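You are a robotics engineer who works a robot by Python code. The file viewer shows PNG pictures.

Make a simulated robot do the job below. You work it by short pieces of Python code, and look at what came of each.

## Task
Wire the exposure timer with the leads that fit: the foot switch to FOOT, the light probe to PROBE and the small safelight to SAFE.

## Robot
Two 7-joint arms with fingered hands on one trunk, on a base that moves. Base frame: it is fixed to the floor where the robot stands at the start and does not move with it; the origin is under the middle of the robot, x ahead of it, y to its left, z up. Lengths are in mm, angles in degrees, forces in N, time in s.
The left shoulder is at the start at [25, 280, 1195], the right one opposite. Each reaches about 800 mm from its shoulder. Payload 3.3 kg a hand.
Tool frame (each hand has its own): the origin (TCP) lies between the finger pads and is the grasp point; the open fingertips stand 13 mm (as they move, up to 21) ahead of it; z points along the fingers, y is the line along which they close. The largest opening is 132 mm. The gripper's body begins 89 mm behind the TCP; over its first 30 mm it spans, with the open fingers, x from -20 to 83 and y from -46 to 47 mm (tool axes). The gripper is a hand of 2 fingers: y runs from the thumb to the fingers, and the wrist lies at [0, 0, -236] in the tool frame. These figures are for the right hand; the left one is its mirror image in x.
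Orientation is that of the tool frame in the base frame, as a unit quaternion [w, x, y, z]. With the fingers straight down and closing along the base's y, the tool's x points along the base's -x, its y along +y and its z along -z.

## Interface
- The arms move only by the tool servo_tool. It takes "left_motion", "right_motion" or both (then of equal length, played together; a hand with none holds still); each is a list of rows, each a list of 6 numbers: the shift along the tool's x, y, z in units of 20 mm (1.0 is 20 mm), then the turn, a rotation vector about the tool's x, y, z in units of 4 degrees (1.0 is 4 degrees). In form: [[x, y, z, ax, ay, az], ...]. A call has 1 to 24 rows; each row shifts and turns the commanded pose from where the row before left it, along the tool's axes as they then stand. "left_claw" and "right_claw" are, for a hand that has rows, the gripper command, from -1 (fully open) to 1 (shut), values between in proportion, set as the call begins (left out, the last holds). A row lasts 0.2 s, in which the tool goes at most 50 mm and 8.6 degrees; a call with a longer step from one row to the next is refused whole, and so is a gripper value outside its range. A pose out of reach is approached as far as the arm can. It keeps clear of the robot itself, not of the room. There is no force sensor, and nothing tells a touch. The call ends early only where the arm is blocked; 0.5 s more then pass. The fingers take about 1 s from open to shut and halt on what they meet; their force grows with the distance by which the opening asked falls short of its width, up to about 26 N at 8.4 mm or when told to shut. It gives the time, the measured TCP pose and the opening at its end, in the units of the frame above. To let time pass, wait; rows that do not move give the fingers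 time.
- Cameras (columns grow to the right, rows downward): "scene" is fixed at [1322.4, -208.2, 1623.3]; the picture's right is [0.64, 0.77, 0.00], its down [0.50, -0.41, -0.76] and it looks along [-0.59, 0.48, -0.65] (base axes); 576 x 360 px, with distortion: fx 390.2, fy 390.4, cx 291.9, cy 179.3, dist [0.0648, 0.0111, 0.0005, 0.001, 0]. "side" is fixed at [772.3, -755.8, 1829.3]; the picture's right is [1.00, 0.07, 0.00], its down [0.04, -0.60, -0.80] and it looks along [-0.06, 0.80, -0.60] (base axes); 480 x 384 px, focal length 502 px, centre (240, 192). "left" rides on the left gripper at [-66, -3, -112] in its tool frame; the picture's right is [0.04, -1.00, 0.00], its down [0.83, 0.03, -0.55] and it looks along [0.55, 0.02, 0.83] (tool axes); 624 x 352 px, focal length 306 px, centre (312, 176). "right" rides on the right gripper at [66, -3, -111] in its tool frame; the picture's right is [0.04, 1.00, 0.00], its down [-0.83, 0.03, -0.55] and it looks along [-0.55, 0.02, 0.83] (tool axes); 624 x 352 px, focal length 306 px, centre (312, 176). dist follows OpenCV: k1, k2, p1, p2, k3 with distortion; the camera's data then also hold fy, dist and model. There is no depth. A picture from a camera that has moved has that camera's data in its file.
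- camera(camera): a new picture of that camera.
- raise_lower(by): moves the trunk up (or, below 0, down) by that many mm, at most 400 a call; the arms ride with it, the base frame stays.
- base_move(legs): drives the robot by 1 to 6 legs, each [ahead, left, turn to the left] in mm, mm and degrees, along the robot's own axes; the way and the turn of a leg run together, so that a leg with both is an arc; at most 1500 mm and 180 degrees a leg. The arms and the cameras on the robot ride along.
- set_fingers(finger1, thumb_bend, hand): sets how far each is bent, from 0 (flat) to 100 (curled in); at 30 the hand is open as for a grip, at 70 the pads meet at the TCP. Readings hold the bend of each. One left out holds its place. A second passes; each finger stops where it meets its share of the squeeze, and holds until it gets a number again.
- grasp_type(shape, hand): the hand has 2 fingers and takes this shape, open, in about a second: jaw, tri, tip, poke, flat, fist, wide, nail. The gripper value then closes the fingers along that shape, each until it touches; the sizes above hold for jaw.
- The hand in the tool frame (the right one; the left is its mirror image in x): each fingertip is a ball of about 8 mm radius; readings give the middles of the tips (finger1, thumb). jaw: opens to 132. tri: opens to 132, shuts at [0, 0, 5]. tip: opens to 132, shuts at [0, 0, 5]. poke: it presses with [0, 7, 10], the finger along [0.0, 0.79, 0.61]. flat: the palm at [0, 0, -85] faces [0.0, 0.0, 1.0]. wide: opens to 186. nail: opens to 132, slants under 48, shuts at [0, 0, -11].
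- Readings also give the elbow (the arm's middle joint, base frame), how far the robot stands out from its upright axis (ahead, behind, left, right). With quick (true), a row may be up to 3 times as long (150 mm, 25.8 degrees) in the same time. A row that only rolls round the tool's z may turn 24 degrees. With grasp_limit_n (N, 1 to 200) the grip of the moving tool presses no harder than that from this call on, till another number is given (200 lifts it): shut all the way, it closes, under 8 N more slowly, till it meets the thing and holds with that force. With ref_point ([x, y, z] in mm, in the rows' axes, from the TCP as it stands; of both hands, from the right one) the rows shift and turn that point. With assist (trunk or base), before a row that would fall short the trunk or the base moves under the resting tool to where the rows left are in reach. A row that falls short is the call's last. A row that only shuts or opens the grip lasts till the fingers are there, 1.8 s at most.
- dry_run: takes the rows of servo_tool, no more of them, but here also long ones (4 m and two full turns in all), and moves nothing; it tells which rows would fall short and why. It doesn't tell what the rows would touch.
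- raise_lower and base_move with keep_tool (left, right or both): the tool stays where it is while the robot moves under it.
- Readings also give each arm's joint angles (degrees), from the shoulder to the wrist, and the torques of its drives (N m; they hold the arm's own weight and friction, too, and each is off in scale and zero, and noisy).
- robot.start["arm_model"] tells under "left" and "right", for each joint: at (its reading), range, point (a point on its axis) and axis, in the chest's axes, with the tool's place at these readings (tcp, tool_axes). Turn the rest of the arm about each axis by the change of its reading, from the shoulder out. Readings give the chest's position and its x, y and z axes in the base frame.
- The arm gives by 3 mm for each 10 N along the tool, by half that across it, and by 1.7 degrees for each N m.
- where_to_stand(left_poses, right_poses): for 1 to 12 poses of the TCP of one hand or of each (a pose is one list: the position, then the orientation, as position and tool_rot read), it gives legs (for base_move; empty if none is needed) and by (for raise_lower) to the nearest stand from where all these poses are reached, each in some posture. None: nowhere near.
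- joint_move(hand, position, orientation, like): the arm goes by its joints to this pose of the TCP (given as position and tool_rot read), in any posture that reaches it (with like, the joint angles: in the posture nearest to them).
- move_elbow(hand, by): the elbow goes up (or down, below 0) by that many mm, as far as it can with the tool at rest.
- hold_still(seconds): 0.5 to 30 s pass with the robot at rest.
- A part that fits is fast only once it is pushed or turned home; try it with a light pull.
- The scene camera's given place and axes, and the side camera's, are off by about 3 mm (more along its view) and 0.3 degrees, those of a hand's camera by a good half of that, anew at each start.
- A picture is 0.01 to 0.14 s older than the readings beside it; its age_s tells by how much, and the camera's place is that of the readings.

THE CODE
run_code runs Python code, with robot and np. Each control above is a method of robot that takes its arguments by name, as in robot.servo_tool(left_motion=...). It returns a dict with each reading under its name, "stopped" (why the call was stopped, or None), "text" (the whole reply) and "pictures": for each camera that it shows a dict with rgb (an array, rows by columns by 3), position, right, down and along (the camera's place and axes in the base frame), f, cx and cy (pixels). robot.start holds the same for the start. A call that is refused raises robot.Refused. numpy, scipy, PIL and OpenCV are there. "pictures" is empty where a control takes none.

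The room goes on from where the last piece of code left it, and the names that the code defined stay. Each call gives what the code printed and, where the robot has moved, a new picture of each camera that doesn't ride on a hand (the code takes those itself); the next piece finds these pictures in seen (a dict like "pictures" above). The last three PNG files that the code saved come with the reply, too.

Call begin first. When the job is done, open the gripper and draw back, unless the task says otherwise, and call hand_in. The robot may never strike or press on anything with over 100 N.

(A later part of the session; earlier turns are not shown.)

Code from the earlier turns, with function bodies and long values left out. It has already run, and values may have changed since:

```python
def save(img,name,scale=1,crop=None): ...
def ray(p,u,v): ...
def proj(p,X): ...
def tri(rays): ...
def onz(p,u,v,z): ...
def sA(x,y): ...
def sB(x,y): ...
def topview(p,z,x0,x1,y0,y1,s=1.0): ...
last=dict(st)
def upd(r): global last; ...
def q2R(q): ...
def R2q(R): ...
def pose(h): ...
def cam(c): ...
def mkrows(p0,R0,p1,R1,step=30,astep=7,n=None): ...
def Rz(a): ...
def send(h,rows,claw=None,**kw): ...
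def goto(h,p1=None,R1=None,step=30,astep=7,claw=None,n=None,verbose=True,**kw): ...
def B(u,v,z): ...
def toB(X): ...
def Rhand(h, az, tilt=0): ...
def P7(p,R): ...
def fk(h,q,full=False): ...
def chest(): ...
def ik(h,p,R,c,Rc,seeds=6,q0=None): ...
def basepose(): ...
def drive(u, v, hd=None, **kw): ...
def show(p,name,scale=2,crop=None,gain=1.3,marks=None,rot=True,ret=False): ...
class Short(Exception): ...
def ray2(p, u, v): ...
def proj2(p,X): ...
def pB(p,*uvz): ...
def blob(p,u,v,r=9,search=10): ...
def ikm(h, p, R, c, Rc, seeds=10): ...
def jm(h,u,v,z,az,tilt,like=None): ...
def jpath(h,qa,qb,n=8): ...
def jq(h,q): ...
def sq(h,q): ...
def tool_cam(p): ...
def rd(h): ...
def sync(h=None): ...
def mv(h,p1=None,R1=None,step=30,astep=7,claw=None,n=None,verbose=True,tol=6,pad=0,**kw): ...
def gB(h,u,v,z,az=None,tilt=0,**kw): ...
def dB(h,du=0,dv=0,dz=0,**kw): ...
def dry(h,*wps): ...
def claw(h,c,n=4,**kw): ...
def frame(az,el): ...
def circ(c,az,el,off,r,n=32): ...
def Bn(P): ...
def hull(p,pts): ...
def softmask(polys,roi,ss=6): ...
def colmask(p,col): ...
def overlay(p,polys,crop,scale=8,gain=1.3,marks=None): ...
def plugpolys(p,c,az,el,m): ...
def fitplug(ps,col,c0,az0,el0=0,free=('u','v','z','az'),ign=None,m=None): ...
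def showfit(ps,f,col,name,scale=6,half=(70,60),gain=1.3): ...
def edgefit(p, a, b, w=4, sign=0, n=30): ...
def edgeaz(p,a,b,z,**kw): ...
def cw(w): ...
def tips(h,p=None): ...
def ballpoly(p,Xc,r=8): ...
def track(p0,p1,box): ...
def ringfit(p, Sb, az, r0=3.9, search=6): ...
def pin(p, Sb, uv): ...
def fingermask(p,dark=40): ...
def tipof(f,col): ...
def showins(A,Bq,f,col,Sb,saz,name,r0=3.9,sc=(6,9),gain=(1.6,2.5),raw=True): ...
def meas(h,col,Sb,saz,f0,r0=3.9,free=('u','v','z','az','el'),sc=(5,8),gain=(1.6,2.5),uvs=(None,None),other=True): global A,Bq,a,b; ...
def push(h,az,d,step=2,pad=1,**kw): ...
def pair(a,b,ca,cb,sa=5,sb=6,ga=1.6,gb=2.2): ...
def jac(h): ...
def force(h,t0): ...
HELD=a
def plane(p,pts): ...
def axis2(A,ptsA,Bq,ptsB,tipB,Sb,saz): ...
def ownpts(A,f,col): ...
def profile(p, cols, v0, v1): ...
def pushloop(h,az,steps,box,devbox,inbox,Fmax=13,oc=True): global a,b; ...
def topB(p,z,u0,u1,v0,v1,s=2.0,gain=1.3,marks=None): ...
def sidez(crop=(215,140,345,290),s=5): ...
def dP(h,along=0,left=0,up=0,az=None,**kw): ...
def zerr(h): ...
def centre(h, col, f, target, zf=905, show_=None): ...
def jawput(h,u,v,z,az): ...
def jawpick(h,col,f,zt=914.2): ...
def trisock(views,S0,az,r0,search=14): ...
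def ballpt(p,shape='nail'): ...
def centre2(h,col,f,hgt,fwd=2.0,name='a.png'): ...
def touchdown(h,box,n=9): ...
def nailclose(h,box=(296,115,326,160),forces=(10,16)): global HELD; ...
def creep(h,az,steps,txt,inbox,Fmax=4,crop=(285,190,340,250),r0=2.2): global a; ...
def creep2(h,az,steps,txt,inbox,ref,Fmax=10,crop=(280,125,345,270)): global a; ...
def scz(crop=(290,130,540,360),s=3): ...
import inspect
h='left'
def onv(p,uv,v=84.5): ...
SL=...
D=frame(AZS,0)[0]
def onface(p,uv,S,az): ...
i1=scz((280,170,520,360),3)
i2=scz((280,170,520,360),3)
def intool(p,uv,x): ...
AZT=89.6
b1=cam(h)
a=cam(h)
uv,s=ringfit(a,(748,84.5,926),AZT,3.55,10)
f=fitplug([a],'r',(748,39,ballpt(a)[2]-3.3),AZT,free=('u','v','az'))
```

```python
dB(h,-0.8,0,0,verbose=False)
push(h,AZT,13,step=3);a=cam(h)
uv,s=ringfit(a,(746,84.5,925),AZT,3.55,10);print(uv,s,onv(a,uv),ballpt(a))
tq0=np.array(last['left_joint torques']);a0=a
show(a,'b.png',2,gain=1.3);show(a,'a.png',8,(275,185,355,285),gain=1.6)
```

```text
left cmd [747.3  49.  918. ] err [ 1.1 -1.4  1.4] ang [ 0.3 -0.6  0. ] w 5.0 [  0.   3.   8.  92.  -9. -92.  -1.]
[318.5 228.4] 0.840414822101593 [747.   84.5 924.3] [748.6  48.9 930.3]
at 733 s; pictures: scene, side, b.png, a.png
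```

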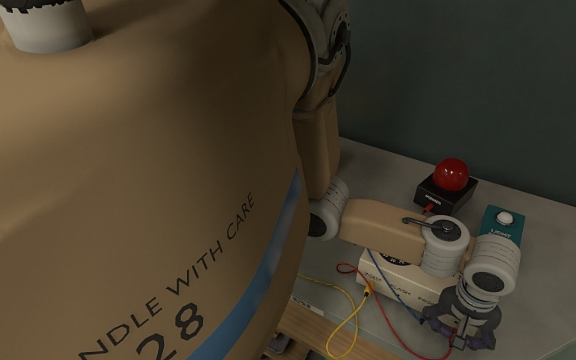

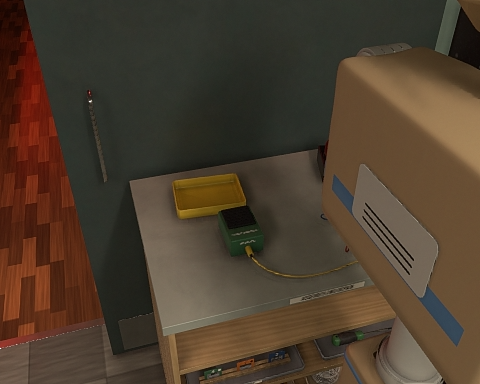

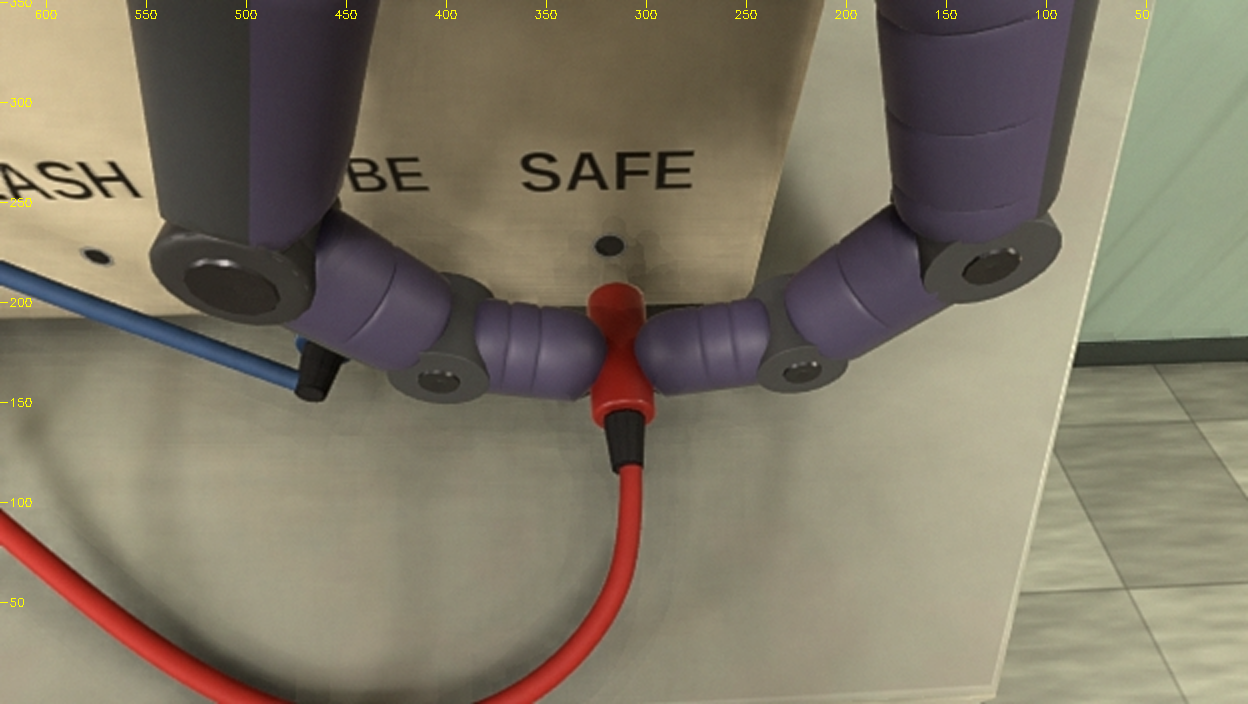

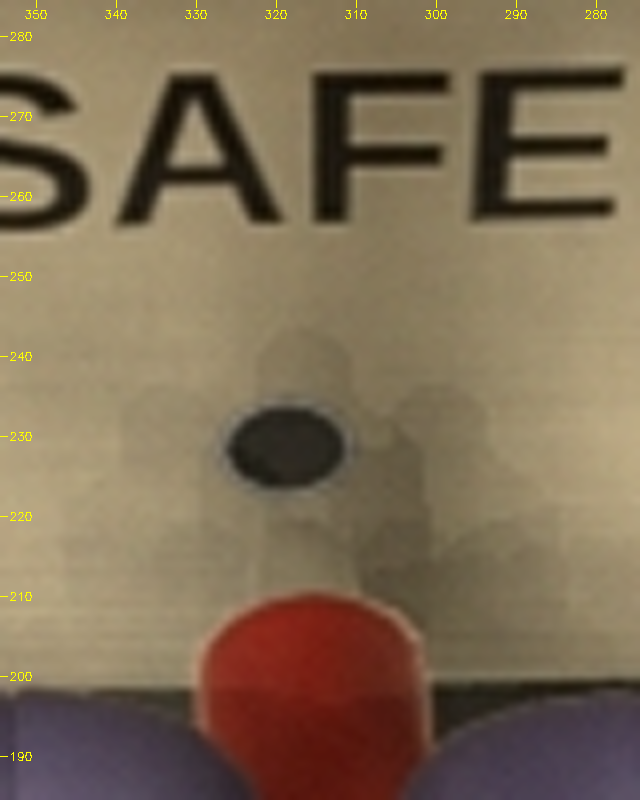

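```python
dB(h,-0.7,0,-1.7,pad=1);a=cam(h)
uv,s=ringfit(a,(746,84.5,925),AZT,3.55,10);print(uv,s)
tq0=np.array(last['left_joint torques']);a0=a
box=creep(h,AZT,[3,2,1.5,1.5,1.5,1.2],(272,252,368,284),(292,116,330,158),Fmax=4,crop=(288,190,343,250))
```

```text
left cmd [746.6  49.  916.3] err [0.5 1.5 0.3] ang [ 0.5 -0.5  0.1] w 5.0 [ -0.   3.   8.  92.  -9. -91.  -1.]
[314.  229.3] 0.8462318778038025
[746.6  52.  916.3] [747.1  51.9 916.9] face step [0.89, -3.26, 0.97] in hand [-0.0, 0.01, 1.0] F [ 0.8  0.9 -1.8] w 5.0
[746.6  54.  916.3] [746.1  53.8 917.8] face step [0.76, -3.28, 0.96] in hand [-0.0, 0.0, 1.0] F [ 0.6  0.9 -0.7] w 5.0
[746.6  55.5 916.3] [746.7  54.8 917.9] face step [0.64, -3.35, 0.95] in hand [1.02, -0.2, 0.99] F [ 0.3  0.8 -0.4] w 5.1
[746.6  57.  916.3] [747.2  56.3 916.5] face step [-1.95, -1.61, 0.95] in hand [1.9, -0.98, 0.97] F [ 0.1  2.2 -2.4] w 5.0
[746.7  58.5 916.3] [746.1  58.2 916.6] face step [0.28, -1.81, 0.98] in hand [1.78, -1.09, 0.97] F [ 0.7  2.7 -2.1] w 5.0
[746.7  59.7 916.3] [747.1  58.8 916.4] face step [0.22, -1.01, 0.99] in hand [1.7, -1.56, 0.96] F [ 1.6  4.6 -2.7] w 5.0
at 738 s; pictures: scene, side, a.png
```

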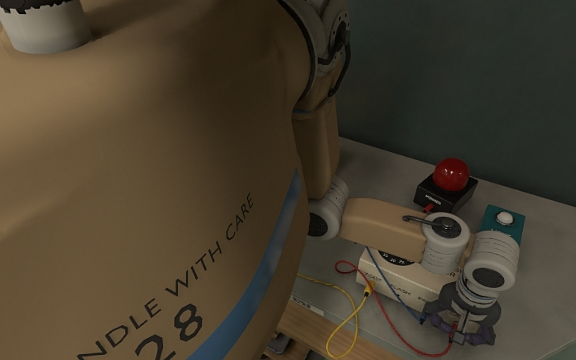

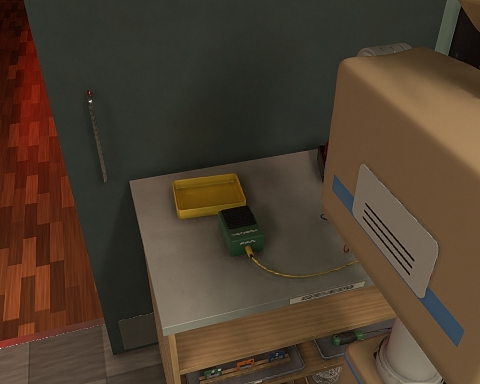

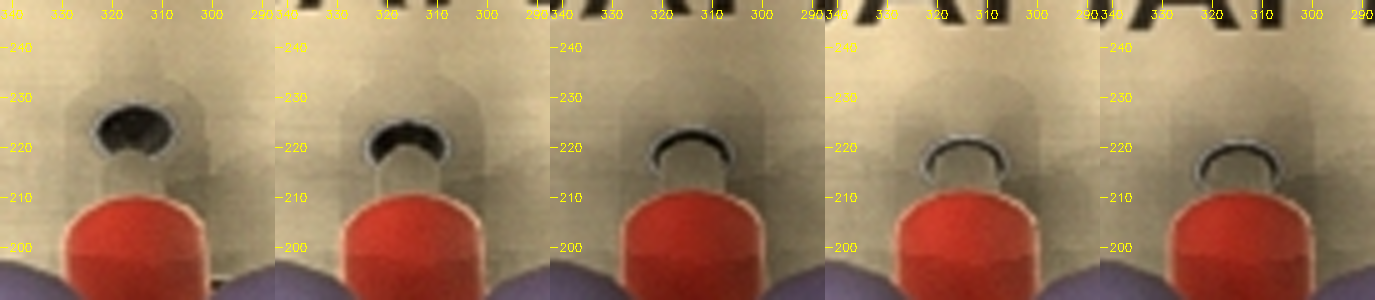

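```python
dB(h,0,0,0.6,verbose=False)
box=creep2(h,AZT,[1.2,1.2,1.2,1.2,1.2],box,(292,116,330,158),(125,5,175,60),Fmax=9.5,crop=(280,105,345,250))
```

```text
[746.7  60.9 916.9] [746.9  59.7 918.2] face step [-0.02, -2.91, 0.99] in hand [1.73, -1.54, 0.96] F [ 1.1  5.2 -2. ] w 5.0 ref [-0.02, -2.56, 0.93]
[746.7  62.1 916.9] [746.   60.9 918.8] face step [-0.85, -3.0, 0.99] in hand [2.09, -1.64, 0.96] F [ 0.   5.7 -0.8] w 5.0 ref [-0.8, -2.57, 0.93]
[746.7  63.3 916.9] [745.8  61.3 918.7] face step [-0.46, -0.42, 0.93] in hand [2.32, -1.89, 0.95] F [-0.3  7.4 -0.8] w 5.0 ref [-0.72, -0.87, 0.94]
[746.7  64.5 916.9] [747.   61.8 918.6] face step [1.25, -0.73, 0.97] in hand [1.8, -2.15, 0.97] F [ 2.2  8.8 -2.6] w 5.0 ref [1.01, -1.69, 0.94]
[746.7  65.7 916.9] [747.2  62.  918.3] face step [-0.22, -1.54, 0.94] in hand [1.96, -2.67, 0.96] F [ 0.9  9.3 -2. ] w 5.0 ref [-0.22, -1.88, 0.93]
at 742 s; pictures: scene, side, a.png
```

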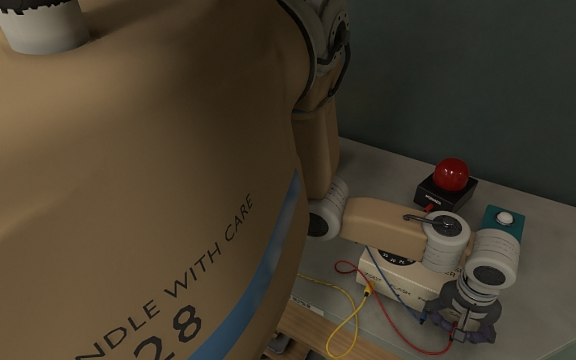

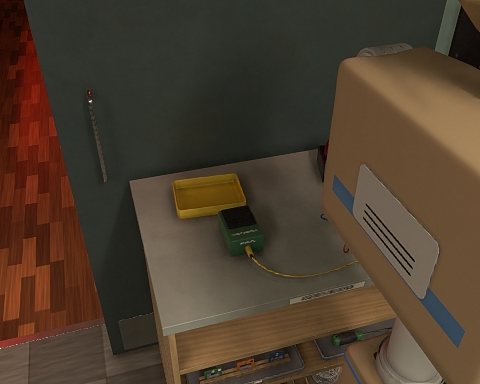

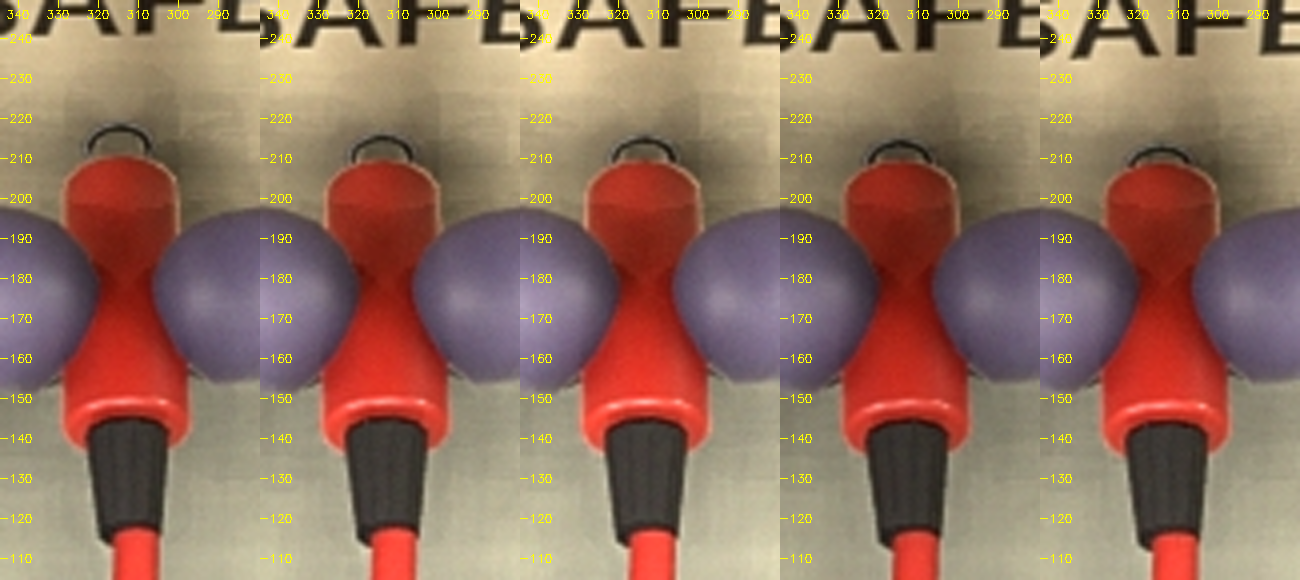

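```python
box=creep2(h,AZT,[1,1,1,1,1,1,1,1],box,(292,116,330,158),(125,5,175,60),Fmax=12.8,crop=(280,105,345,250))
```

```text
[746.7  66.7 916.9] [746.3  64.2 919. ] face step [0.86, -3.23, 0.97] in hand [1.84, -2.84, 0.97] F [ 2.2  8.  -1.5] w 5.2 ref [0.13, -4.38, 0.93]
[746.7  67.7 916.9] [746.2  65.6 918. ] face step [-0.32, -2.97, 0.98] in hand [1.95, -2.76, 0.96] F [ 1.   7.1 -2.7] w 5.2 ref [-1.42, -2.39, 0.93]
[746.7  68.7 916.9] [746.4  66.  918.1] face step [0.16, -0.81, 0.98] in hand [1.87, -2.69, 0.96] F [ 2.4  8.6 -2.4] w 5.2 ref [0.44, -1.19, 0.94]
[746.7  69.7 916.9] [747.1  65.5 918.3] face step [-0.12, -1.47, 0.94] in hand [1.8, -2.62, 0.96] F [ 0.5  9.1 -1.7] w 5.2 ref [-0.84, -0.68, 0.94]
[746.7  70.7 916.9] [747.1  65.6 918.5] face step [-0.03, -0.57, 0.95] in hand [1.71, -2.65, 0.96] F [ 0.9  9.9 -1. ] w 5.2 ref [0.02, 0.07, 0.94]
[746.7  71.7 916.9] [748.1  67.  918.2] face step [0.45, -1.21, 0.97] in hand [1.43, -2.95, 0.95] F [ 2.9 14.7 -5.8] w 5.3 ref [0.34, -0.76, 0.94]
at 745 s; pictures: scene, side, a.png
```

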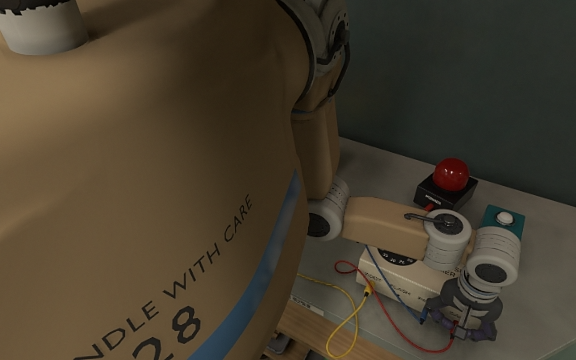

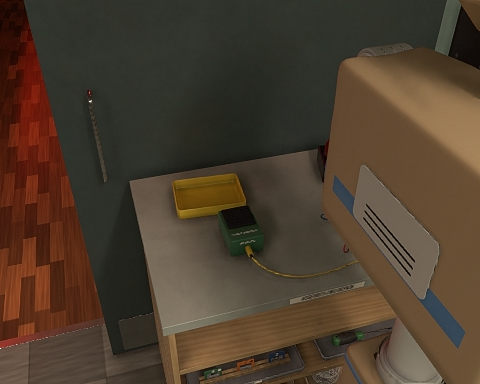

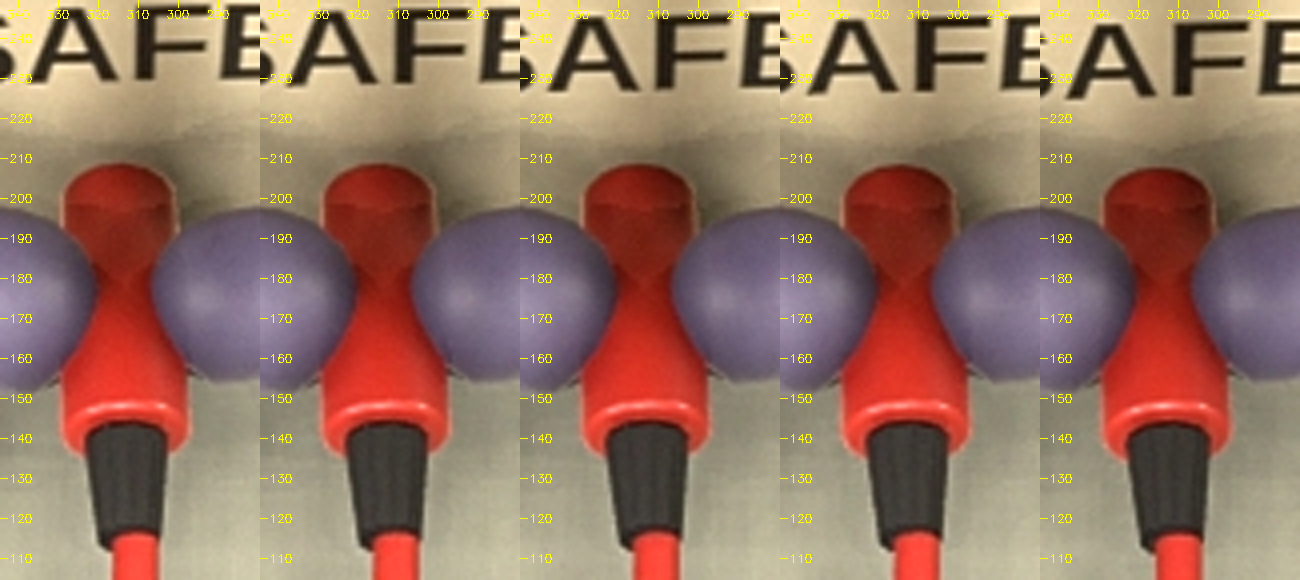

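```python
push(h,AZT,-5.5,step=2)
claw(h,cw(16),n=6);a1=cam(h)
dB(h,0,-1,8,step=2);a2=cam(h)
save(np.vstack([show(a1,None,1.6,ret=True),show(a2,None,1.6,ret=True)]),'a.png')
```

```text
left cmd [746.7  66.2 916.9] err [1.4 0.5 1.4] ang [ 0.6 -0.6  0. ] w 5.4 [  1.   3.  12.  92. -10. -92.  -3.]
left w 15.7 [[0.0, 16.7, -11.2], [-0.7, -16.5, -12.1]] [71.0, 54.0]
left cmd [746.7  65.2 924.9] err [0.3 0.3 2.7] ang [ 0.4 -0.5  0.1] w 15.7 [  1.   3.  12.  94. -10. -93.  -3.]
at 750 s; pictures: scene, side, a.png
```

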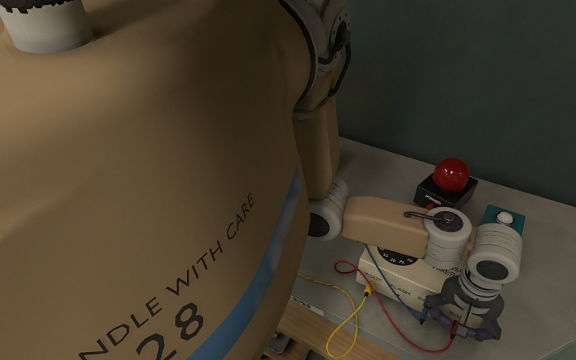

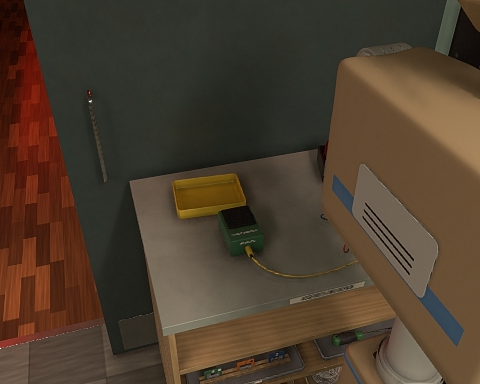

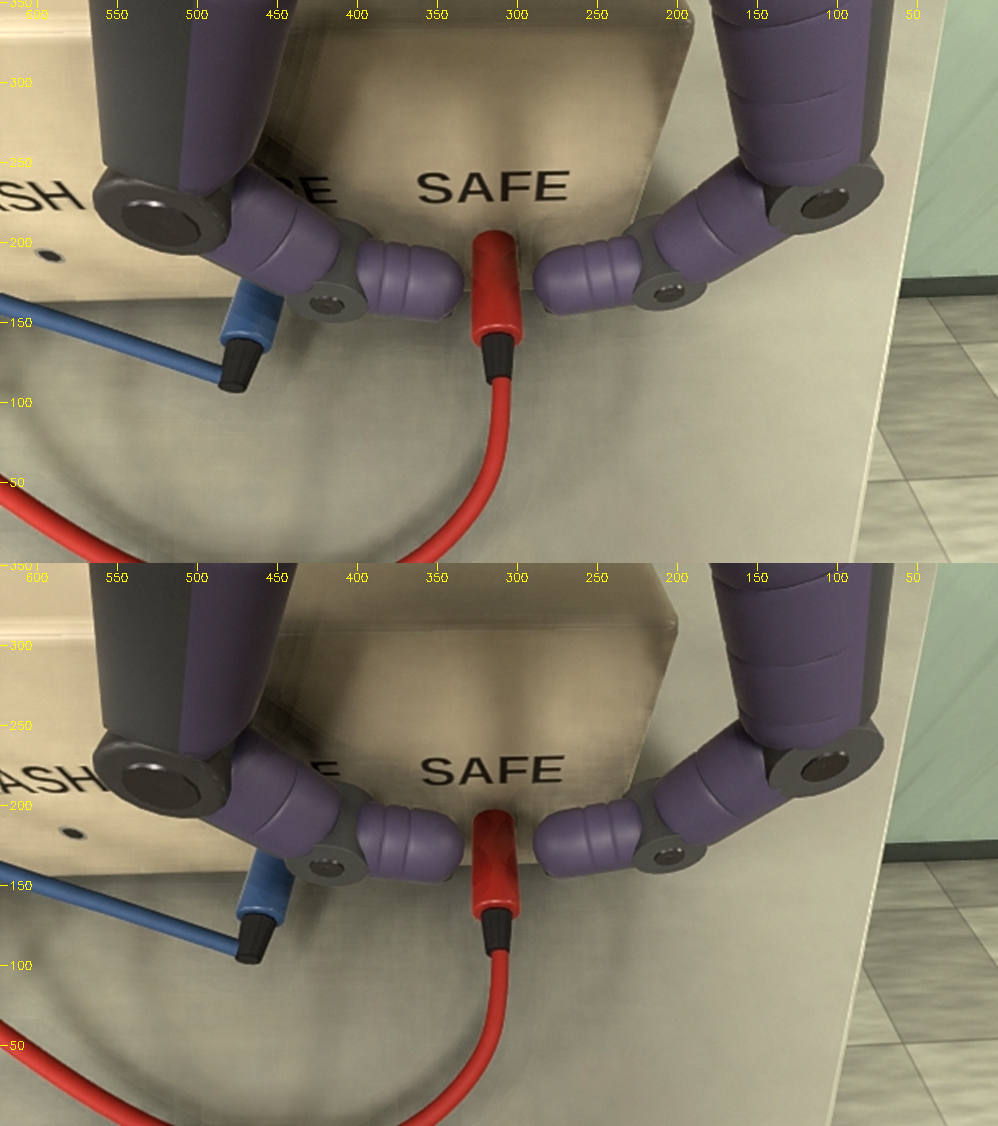

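```python
dB(h,0,-5,35,step=7)
gB(h,745,55,1005,89.6,10,step=12);pf=cam(h);show(pf,'b.png',2)
claw(h,cw(80),grasp_limit_n=200)
dry(h,(720,90,1012,170,0))
```

```text
left cmd [746.7  60.2 959.9] err [0.5 0.5 1.4] ang [ 0.4 -0.5  0.1] w 15.7 [   1.    1.   12.  101.  -10. -101.   -4.]
left cmd [ 745.   55. 1005.] err [-0.3  2.1  0.3] ang [ 0.3 -0.3  0.4] w 15.7 [   1.    7.    2.  110.  -11. -110.    6.]
left w 79.7 [[0.6, 48.5, 5.2], [0.3, -48.1, 5.2]] [46.0, 46.0]
6 every row is in reach
left fingertips at the last pose, as now bent (base frame): [[1178.0, 339.0, 1008.0], [1197.0, 245.0, 1008.0]]
at 754 s; pictures: scene, side, b.png
```

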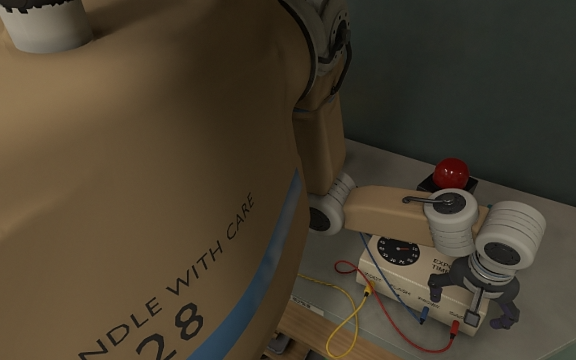

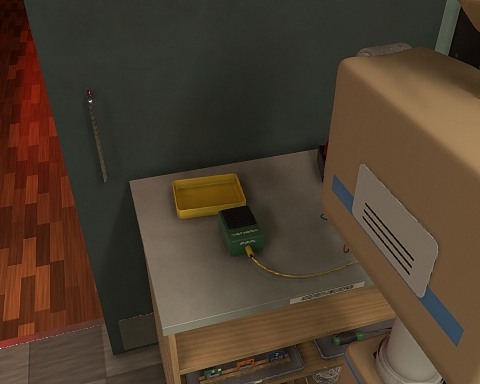

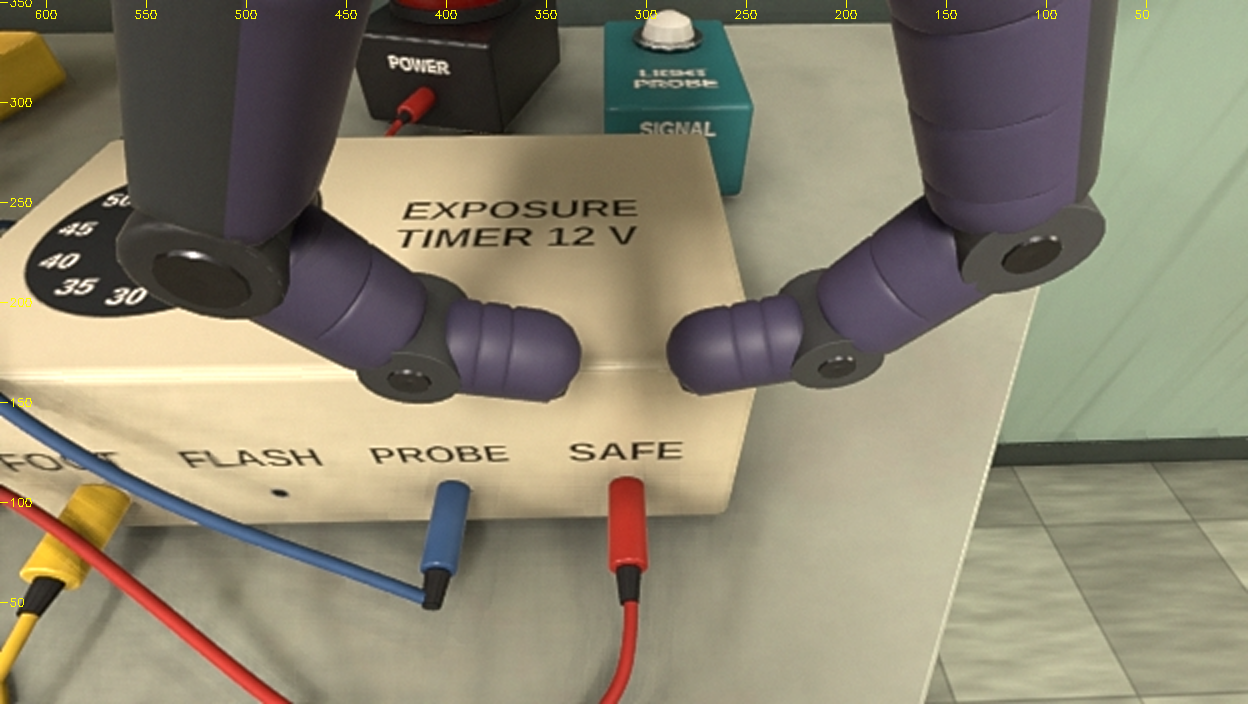

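```python
gB(h,745,60,1015,110,6,step=12,verbose=False)
gB(h,725,90,1015,170,0,step=12)
p=cam(h);print(toB(p['position']))
show(p,'b.png',2)
ims=[]
for u in (747,691,581):
    uv=pB(p,u,75,926);y0=max(0,int(uv[1])-30);x0=int(uv[0])-35
    ims.append(show(p,None,6,(x0,y0,x0+78,y0+60),gain=1.2,ret=True))
save(np.hstack(ims),'a.png')
```

```text
left cmd [ 725.   90. 1015.] err [ 0.4 -0.4  1. ] ang [ 0.4 -0.2  0.1] w 79.7 [  -0.    6.   12.  112.   15. -114.   54.]
[ 787.4   73.5 1127.2]
at 758 s; pictures: scene, side, b.png, a.png
```

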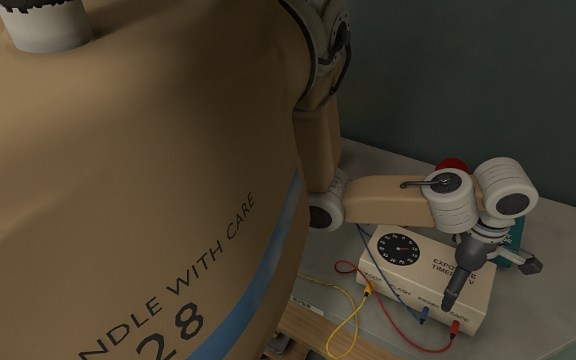

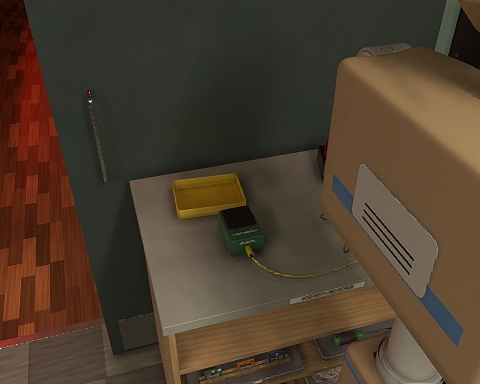

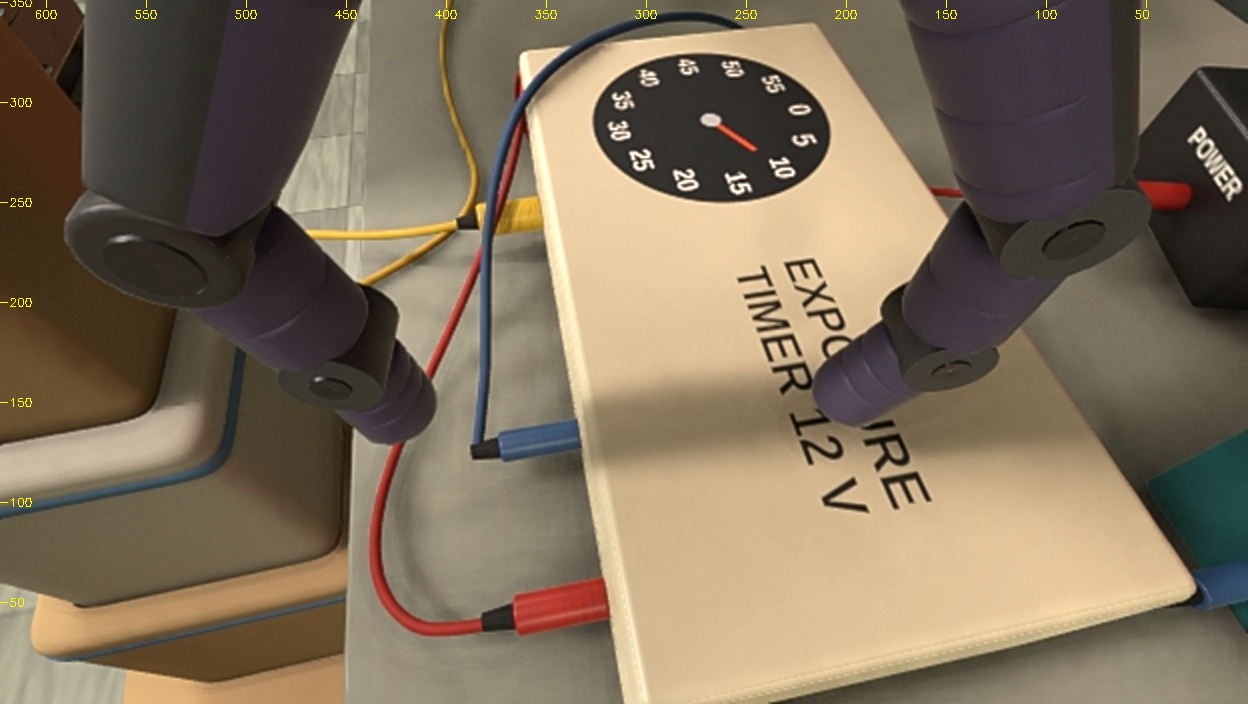

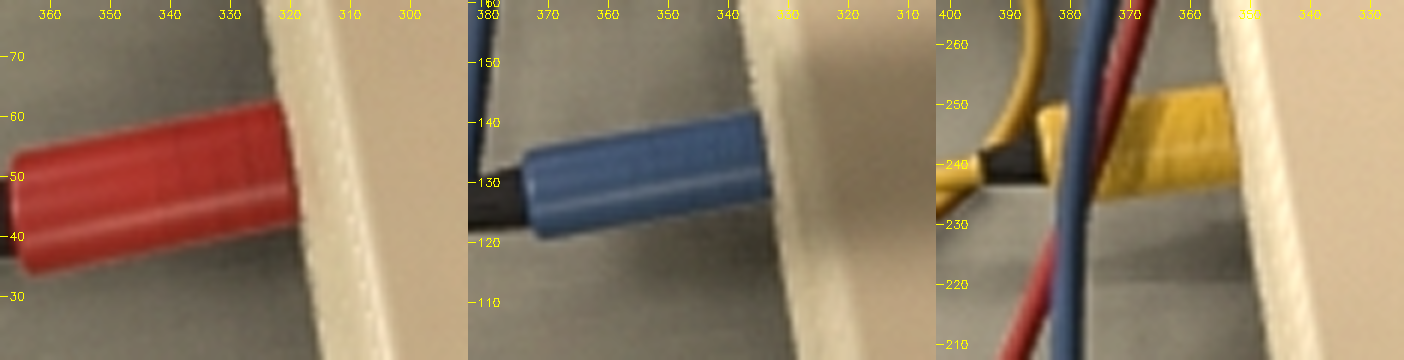

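```python
dry(h,(745,200,1020,170,0),(765,285,1020,170,0))
dry(h,(745,60,1015,110,6),(740,150,1030,90,20),(720,250,1020,60,15))
```

```text
4 every row is in reach
left fingertips at the last pose, as now bent (base frame): [[1148.0, 537.0, 1018.0], [1167.0, 443.0, 1017.0]]
10 every row is in reach
left fingertips at the last pose, as now bent (base frame): [[1176.0, 435.0, 1017.0], [1082.0, 449.0, 1017.0]]
at 758 s; pictures: scene, side
```

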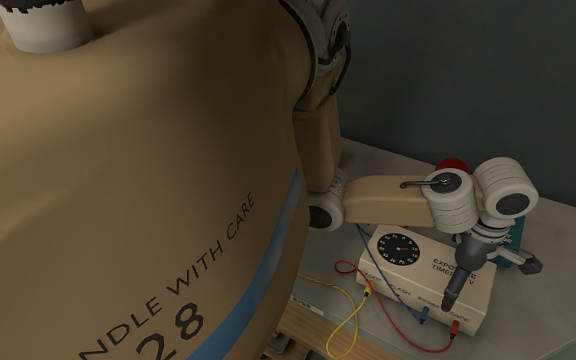

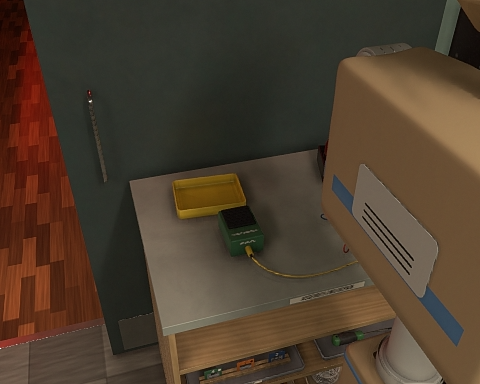

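```python
gB(h,745,200,1020,170,0,step=15,verbose=False)
gB(h,765,290,1022,170,0,step=15)
p=cam(h);print(toB(p['position']))
show(p,'b.png',2)
ims=[]
for X in ((783,275,926),tuple(SL-D*12)):
    uv=pB(p,*X);y0=max(0,int(uv[1])-30);x0=int(uv[0])-42
    ims.append(show(p,None,7,(x0,y0,x0+84,y0+60),gain=1.5,ret=True))
save(np.hstack(ims),'a.png')
```

```text
left cmd [ 765.  290. 1022.] err [0.5 1.8 2.5] ang [ 0.3 -0.2  0.2] w 79.7 [  22.   21.   35.   74.   11. -104.   28.]
[ 828.4  276.6 1135. ]
at 762 s; pictures: scene, side, b.png, a.png
```

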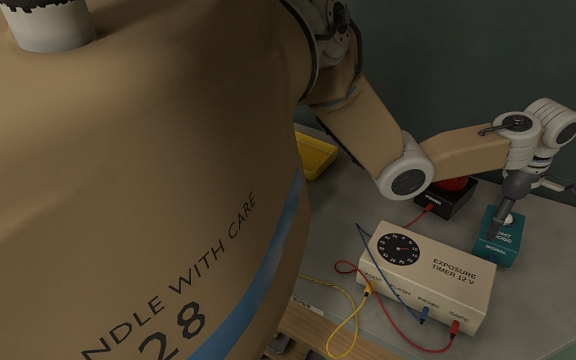

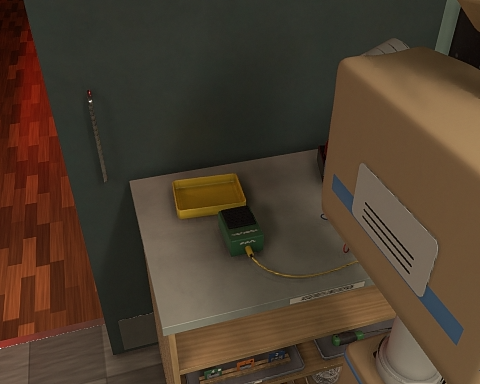

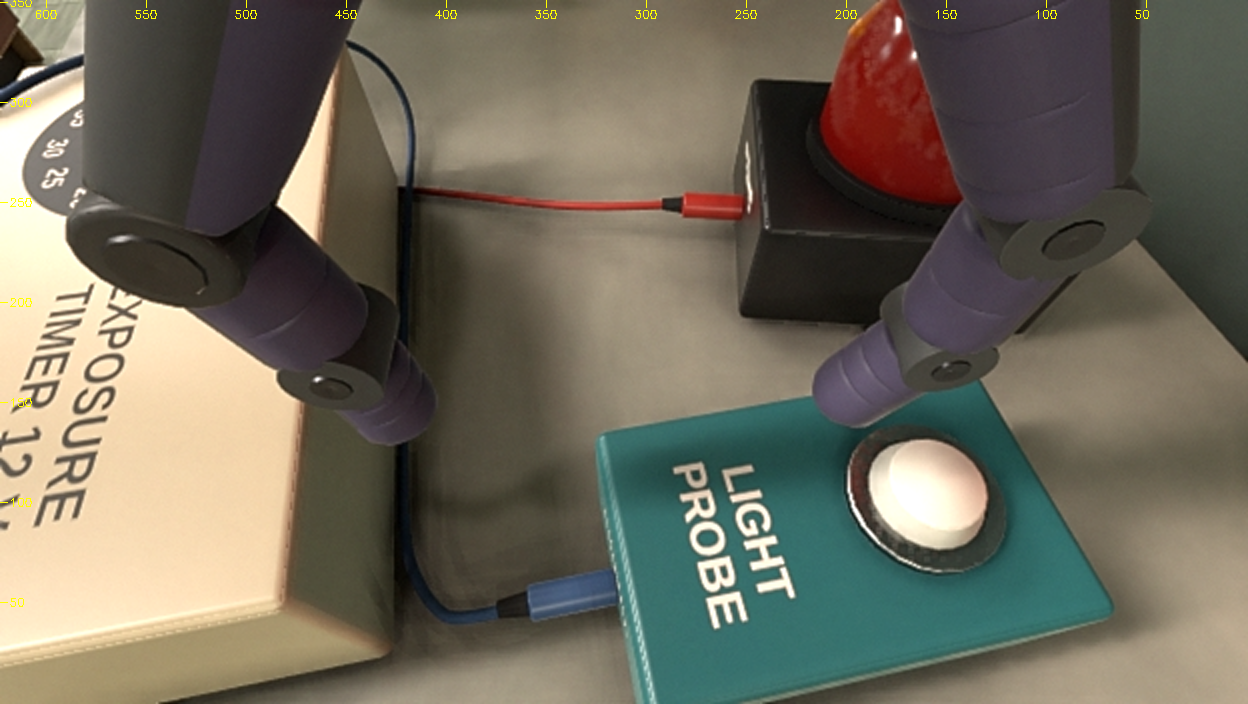

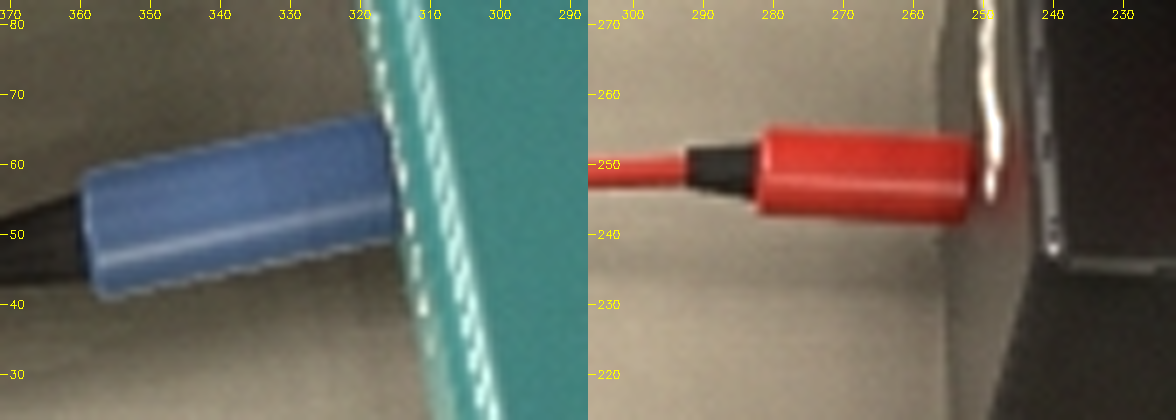

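```python
dry(h,(680,270,1035,160,0),(560,270,1035,175,5),(450,270,1020,200,15))
dry(h,(680,270,1040,120,10),(600,270,1060,90,30),(560,300,1150,90,55))
show(cam('side'),'a.png',6,(190,180,370,310),gain=1.8,rot=False)
```

```text
6 left hand would fall short: row 3, 4, 5, 6 (row 3: joint 6 at its end (1 is at the shoulder); short by 31.0 mm and 4.0 degrees; another posture of the arm reaches the last pose; with assist the robot looks for a place from which the rows are in reach)
left fingertips at the last pose, as now bent (base frame): [[838.0, 396.0, 1016.0], [901.0, 324.0, 1016.0]]
9 every row is in reach
left fingertips at the last pose, as now bent (base frame): [[1004.0, 450.0, 1149.0], [915.0, 414.0, 1148.0]]
at 762 s; pictures: scene, side, a.png
```

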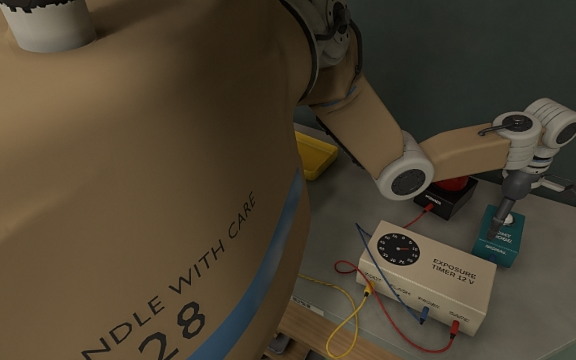

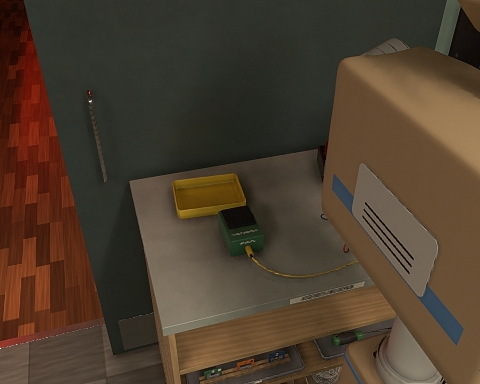

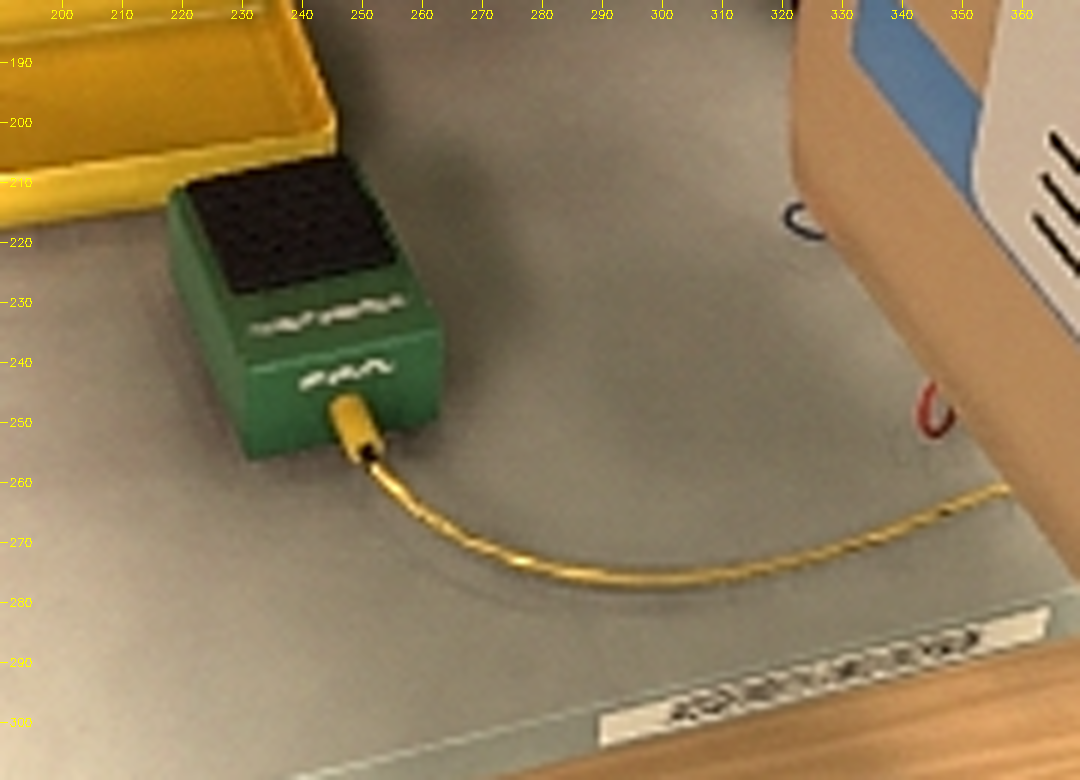

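```python
dry(h,(790,260,1045,120,5),(830,200,1090,50,20),(900,80,1160,10,40))
```

```text
12 every row is in reach
left fingertips at the last pose, as now bent (base frame): [[1386.0, 308.0, 1158.0], [1336.0, 390.0, 1159.0]]
at 762 s; pictures: scene, side
```

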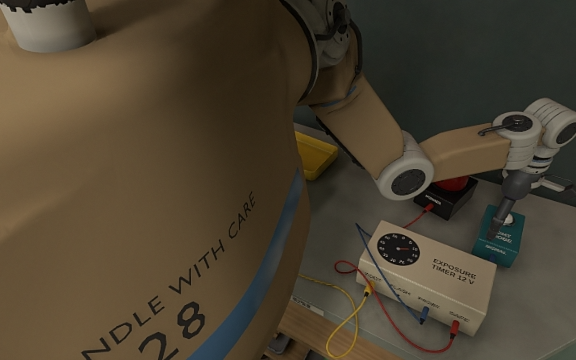

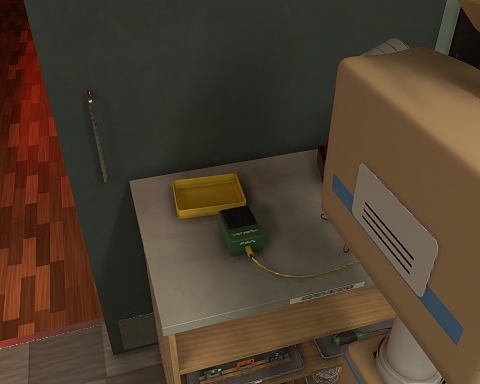

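```python
gB(h,790,260,1045,120,5,step=15);print(toB(last['left_elbow']))
gB(h,830,200,1090,50,20,step=20);print(toB(last['left_elbow']))
gB(h,890,80,1160,10,40,step=20);print(toB(last['left_elbow']))
upd(robot.grasp_type(shape='jaw',hand='left'));claw(h,-1,grasp_limit_n=200)
upd(robot.hold_still(seconds=4))
print(last['right_width'],toB(pose('right')[0]))
save(scz((280,140,540,360),4),'a.png')
st=robot.start['pictures']
print(list(st))
save(np.hstack([show(st['side'],None,3,(120,130,380,320),gain=1.7,rot=False,ret=True),show(cam('side'),None,3,(120,130,380,320),gain=1.7,rot=False,ret=True)]),'b.png')
save(np.hstack([show(st['scene'],None,3,(280,130,540,360),gain=1.7,rot=False,ret=True),show(cam('scene'),None,3,(280,130,540,360),gain=1.7,rot=False,ret=True)]),'c.png')
```

```text
left cmd [ 790.  260. 1045.] err [0.9 1.1 2.7] ang [ 0.1 -0.1  0.2] w 79.7 [  24.   19.   31.   78.   -8. -108.    1.]
[ 579.    94.3 1226.1]
left cmd [ 830.  200. 1090.] err [-0.9 -0.1  2.1] ang [ 0.5 -0.3  0.4] w 79.7 [  18.    8.   30.  103.  -33. -106.  -42.]
[ 557.7   41.  1198.7]
left cmd [ 890.   80. 1160.] err [-3.  -1.6  2.5] ang [ 0.5 -0.3  0.2] w 79.7 [ 12.  -5.  20. 123. -13. -93. -90.]
[ 533.5  -28.  1181.9]
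left w 132.0 [[0.2, 74.1, 5.1], [-0.1, -75.0, 5.5]] [30.0, 30.0]
131.0 [ 755.4 -463.  1179.2]
['scene', 'right', 'left', 'side']
at 776 s; pictures: scene, side, a.png, b.png, c.png
```

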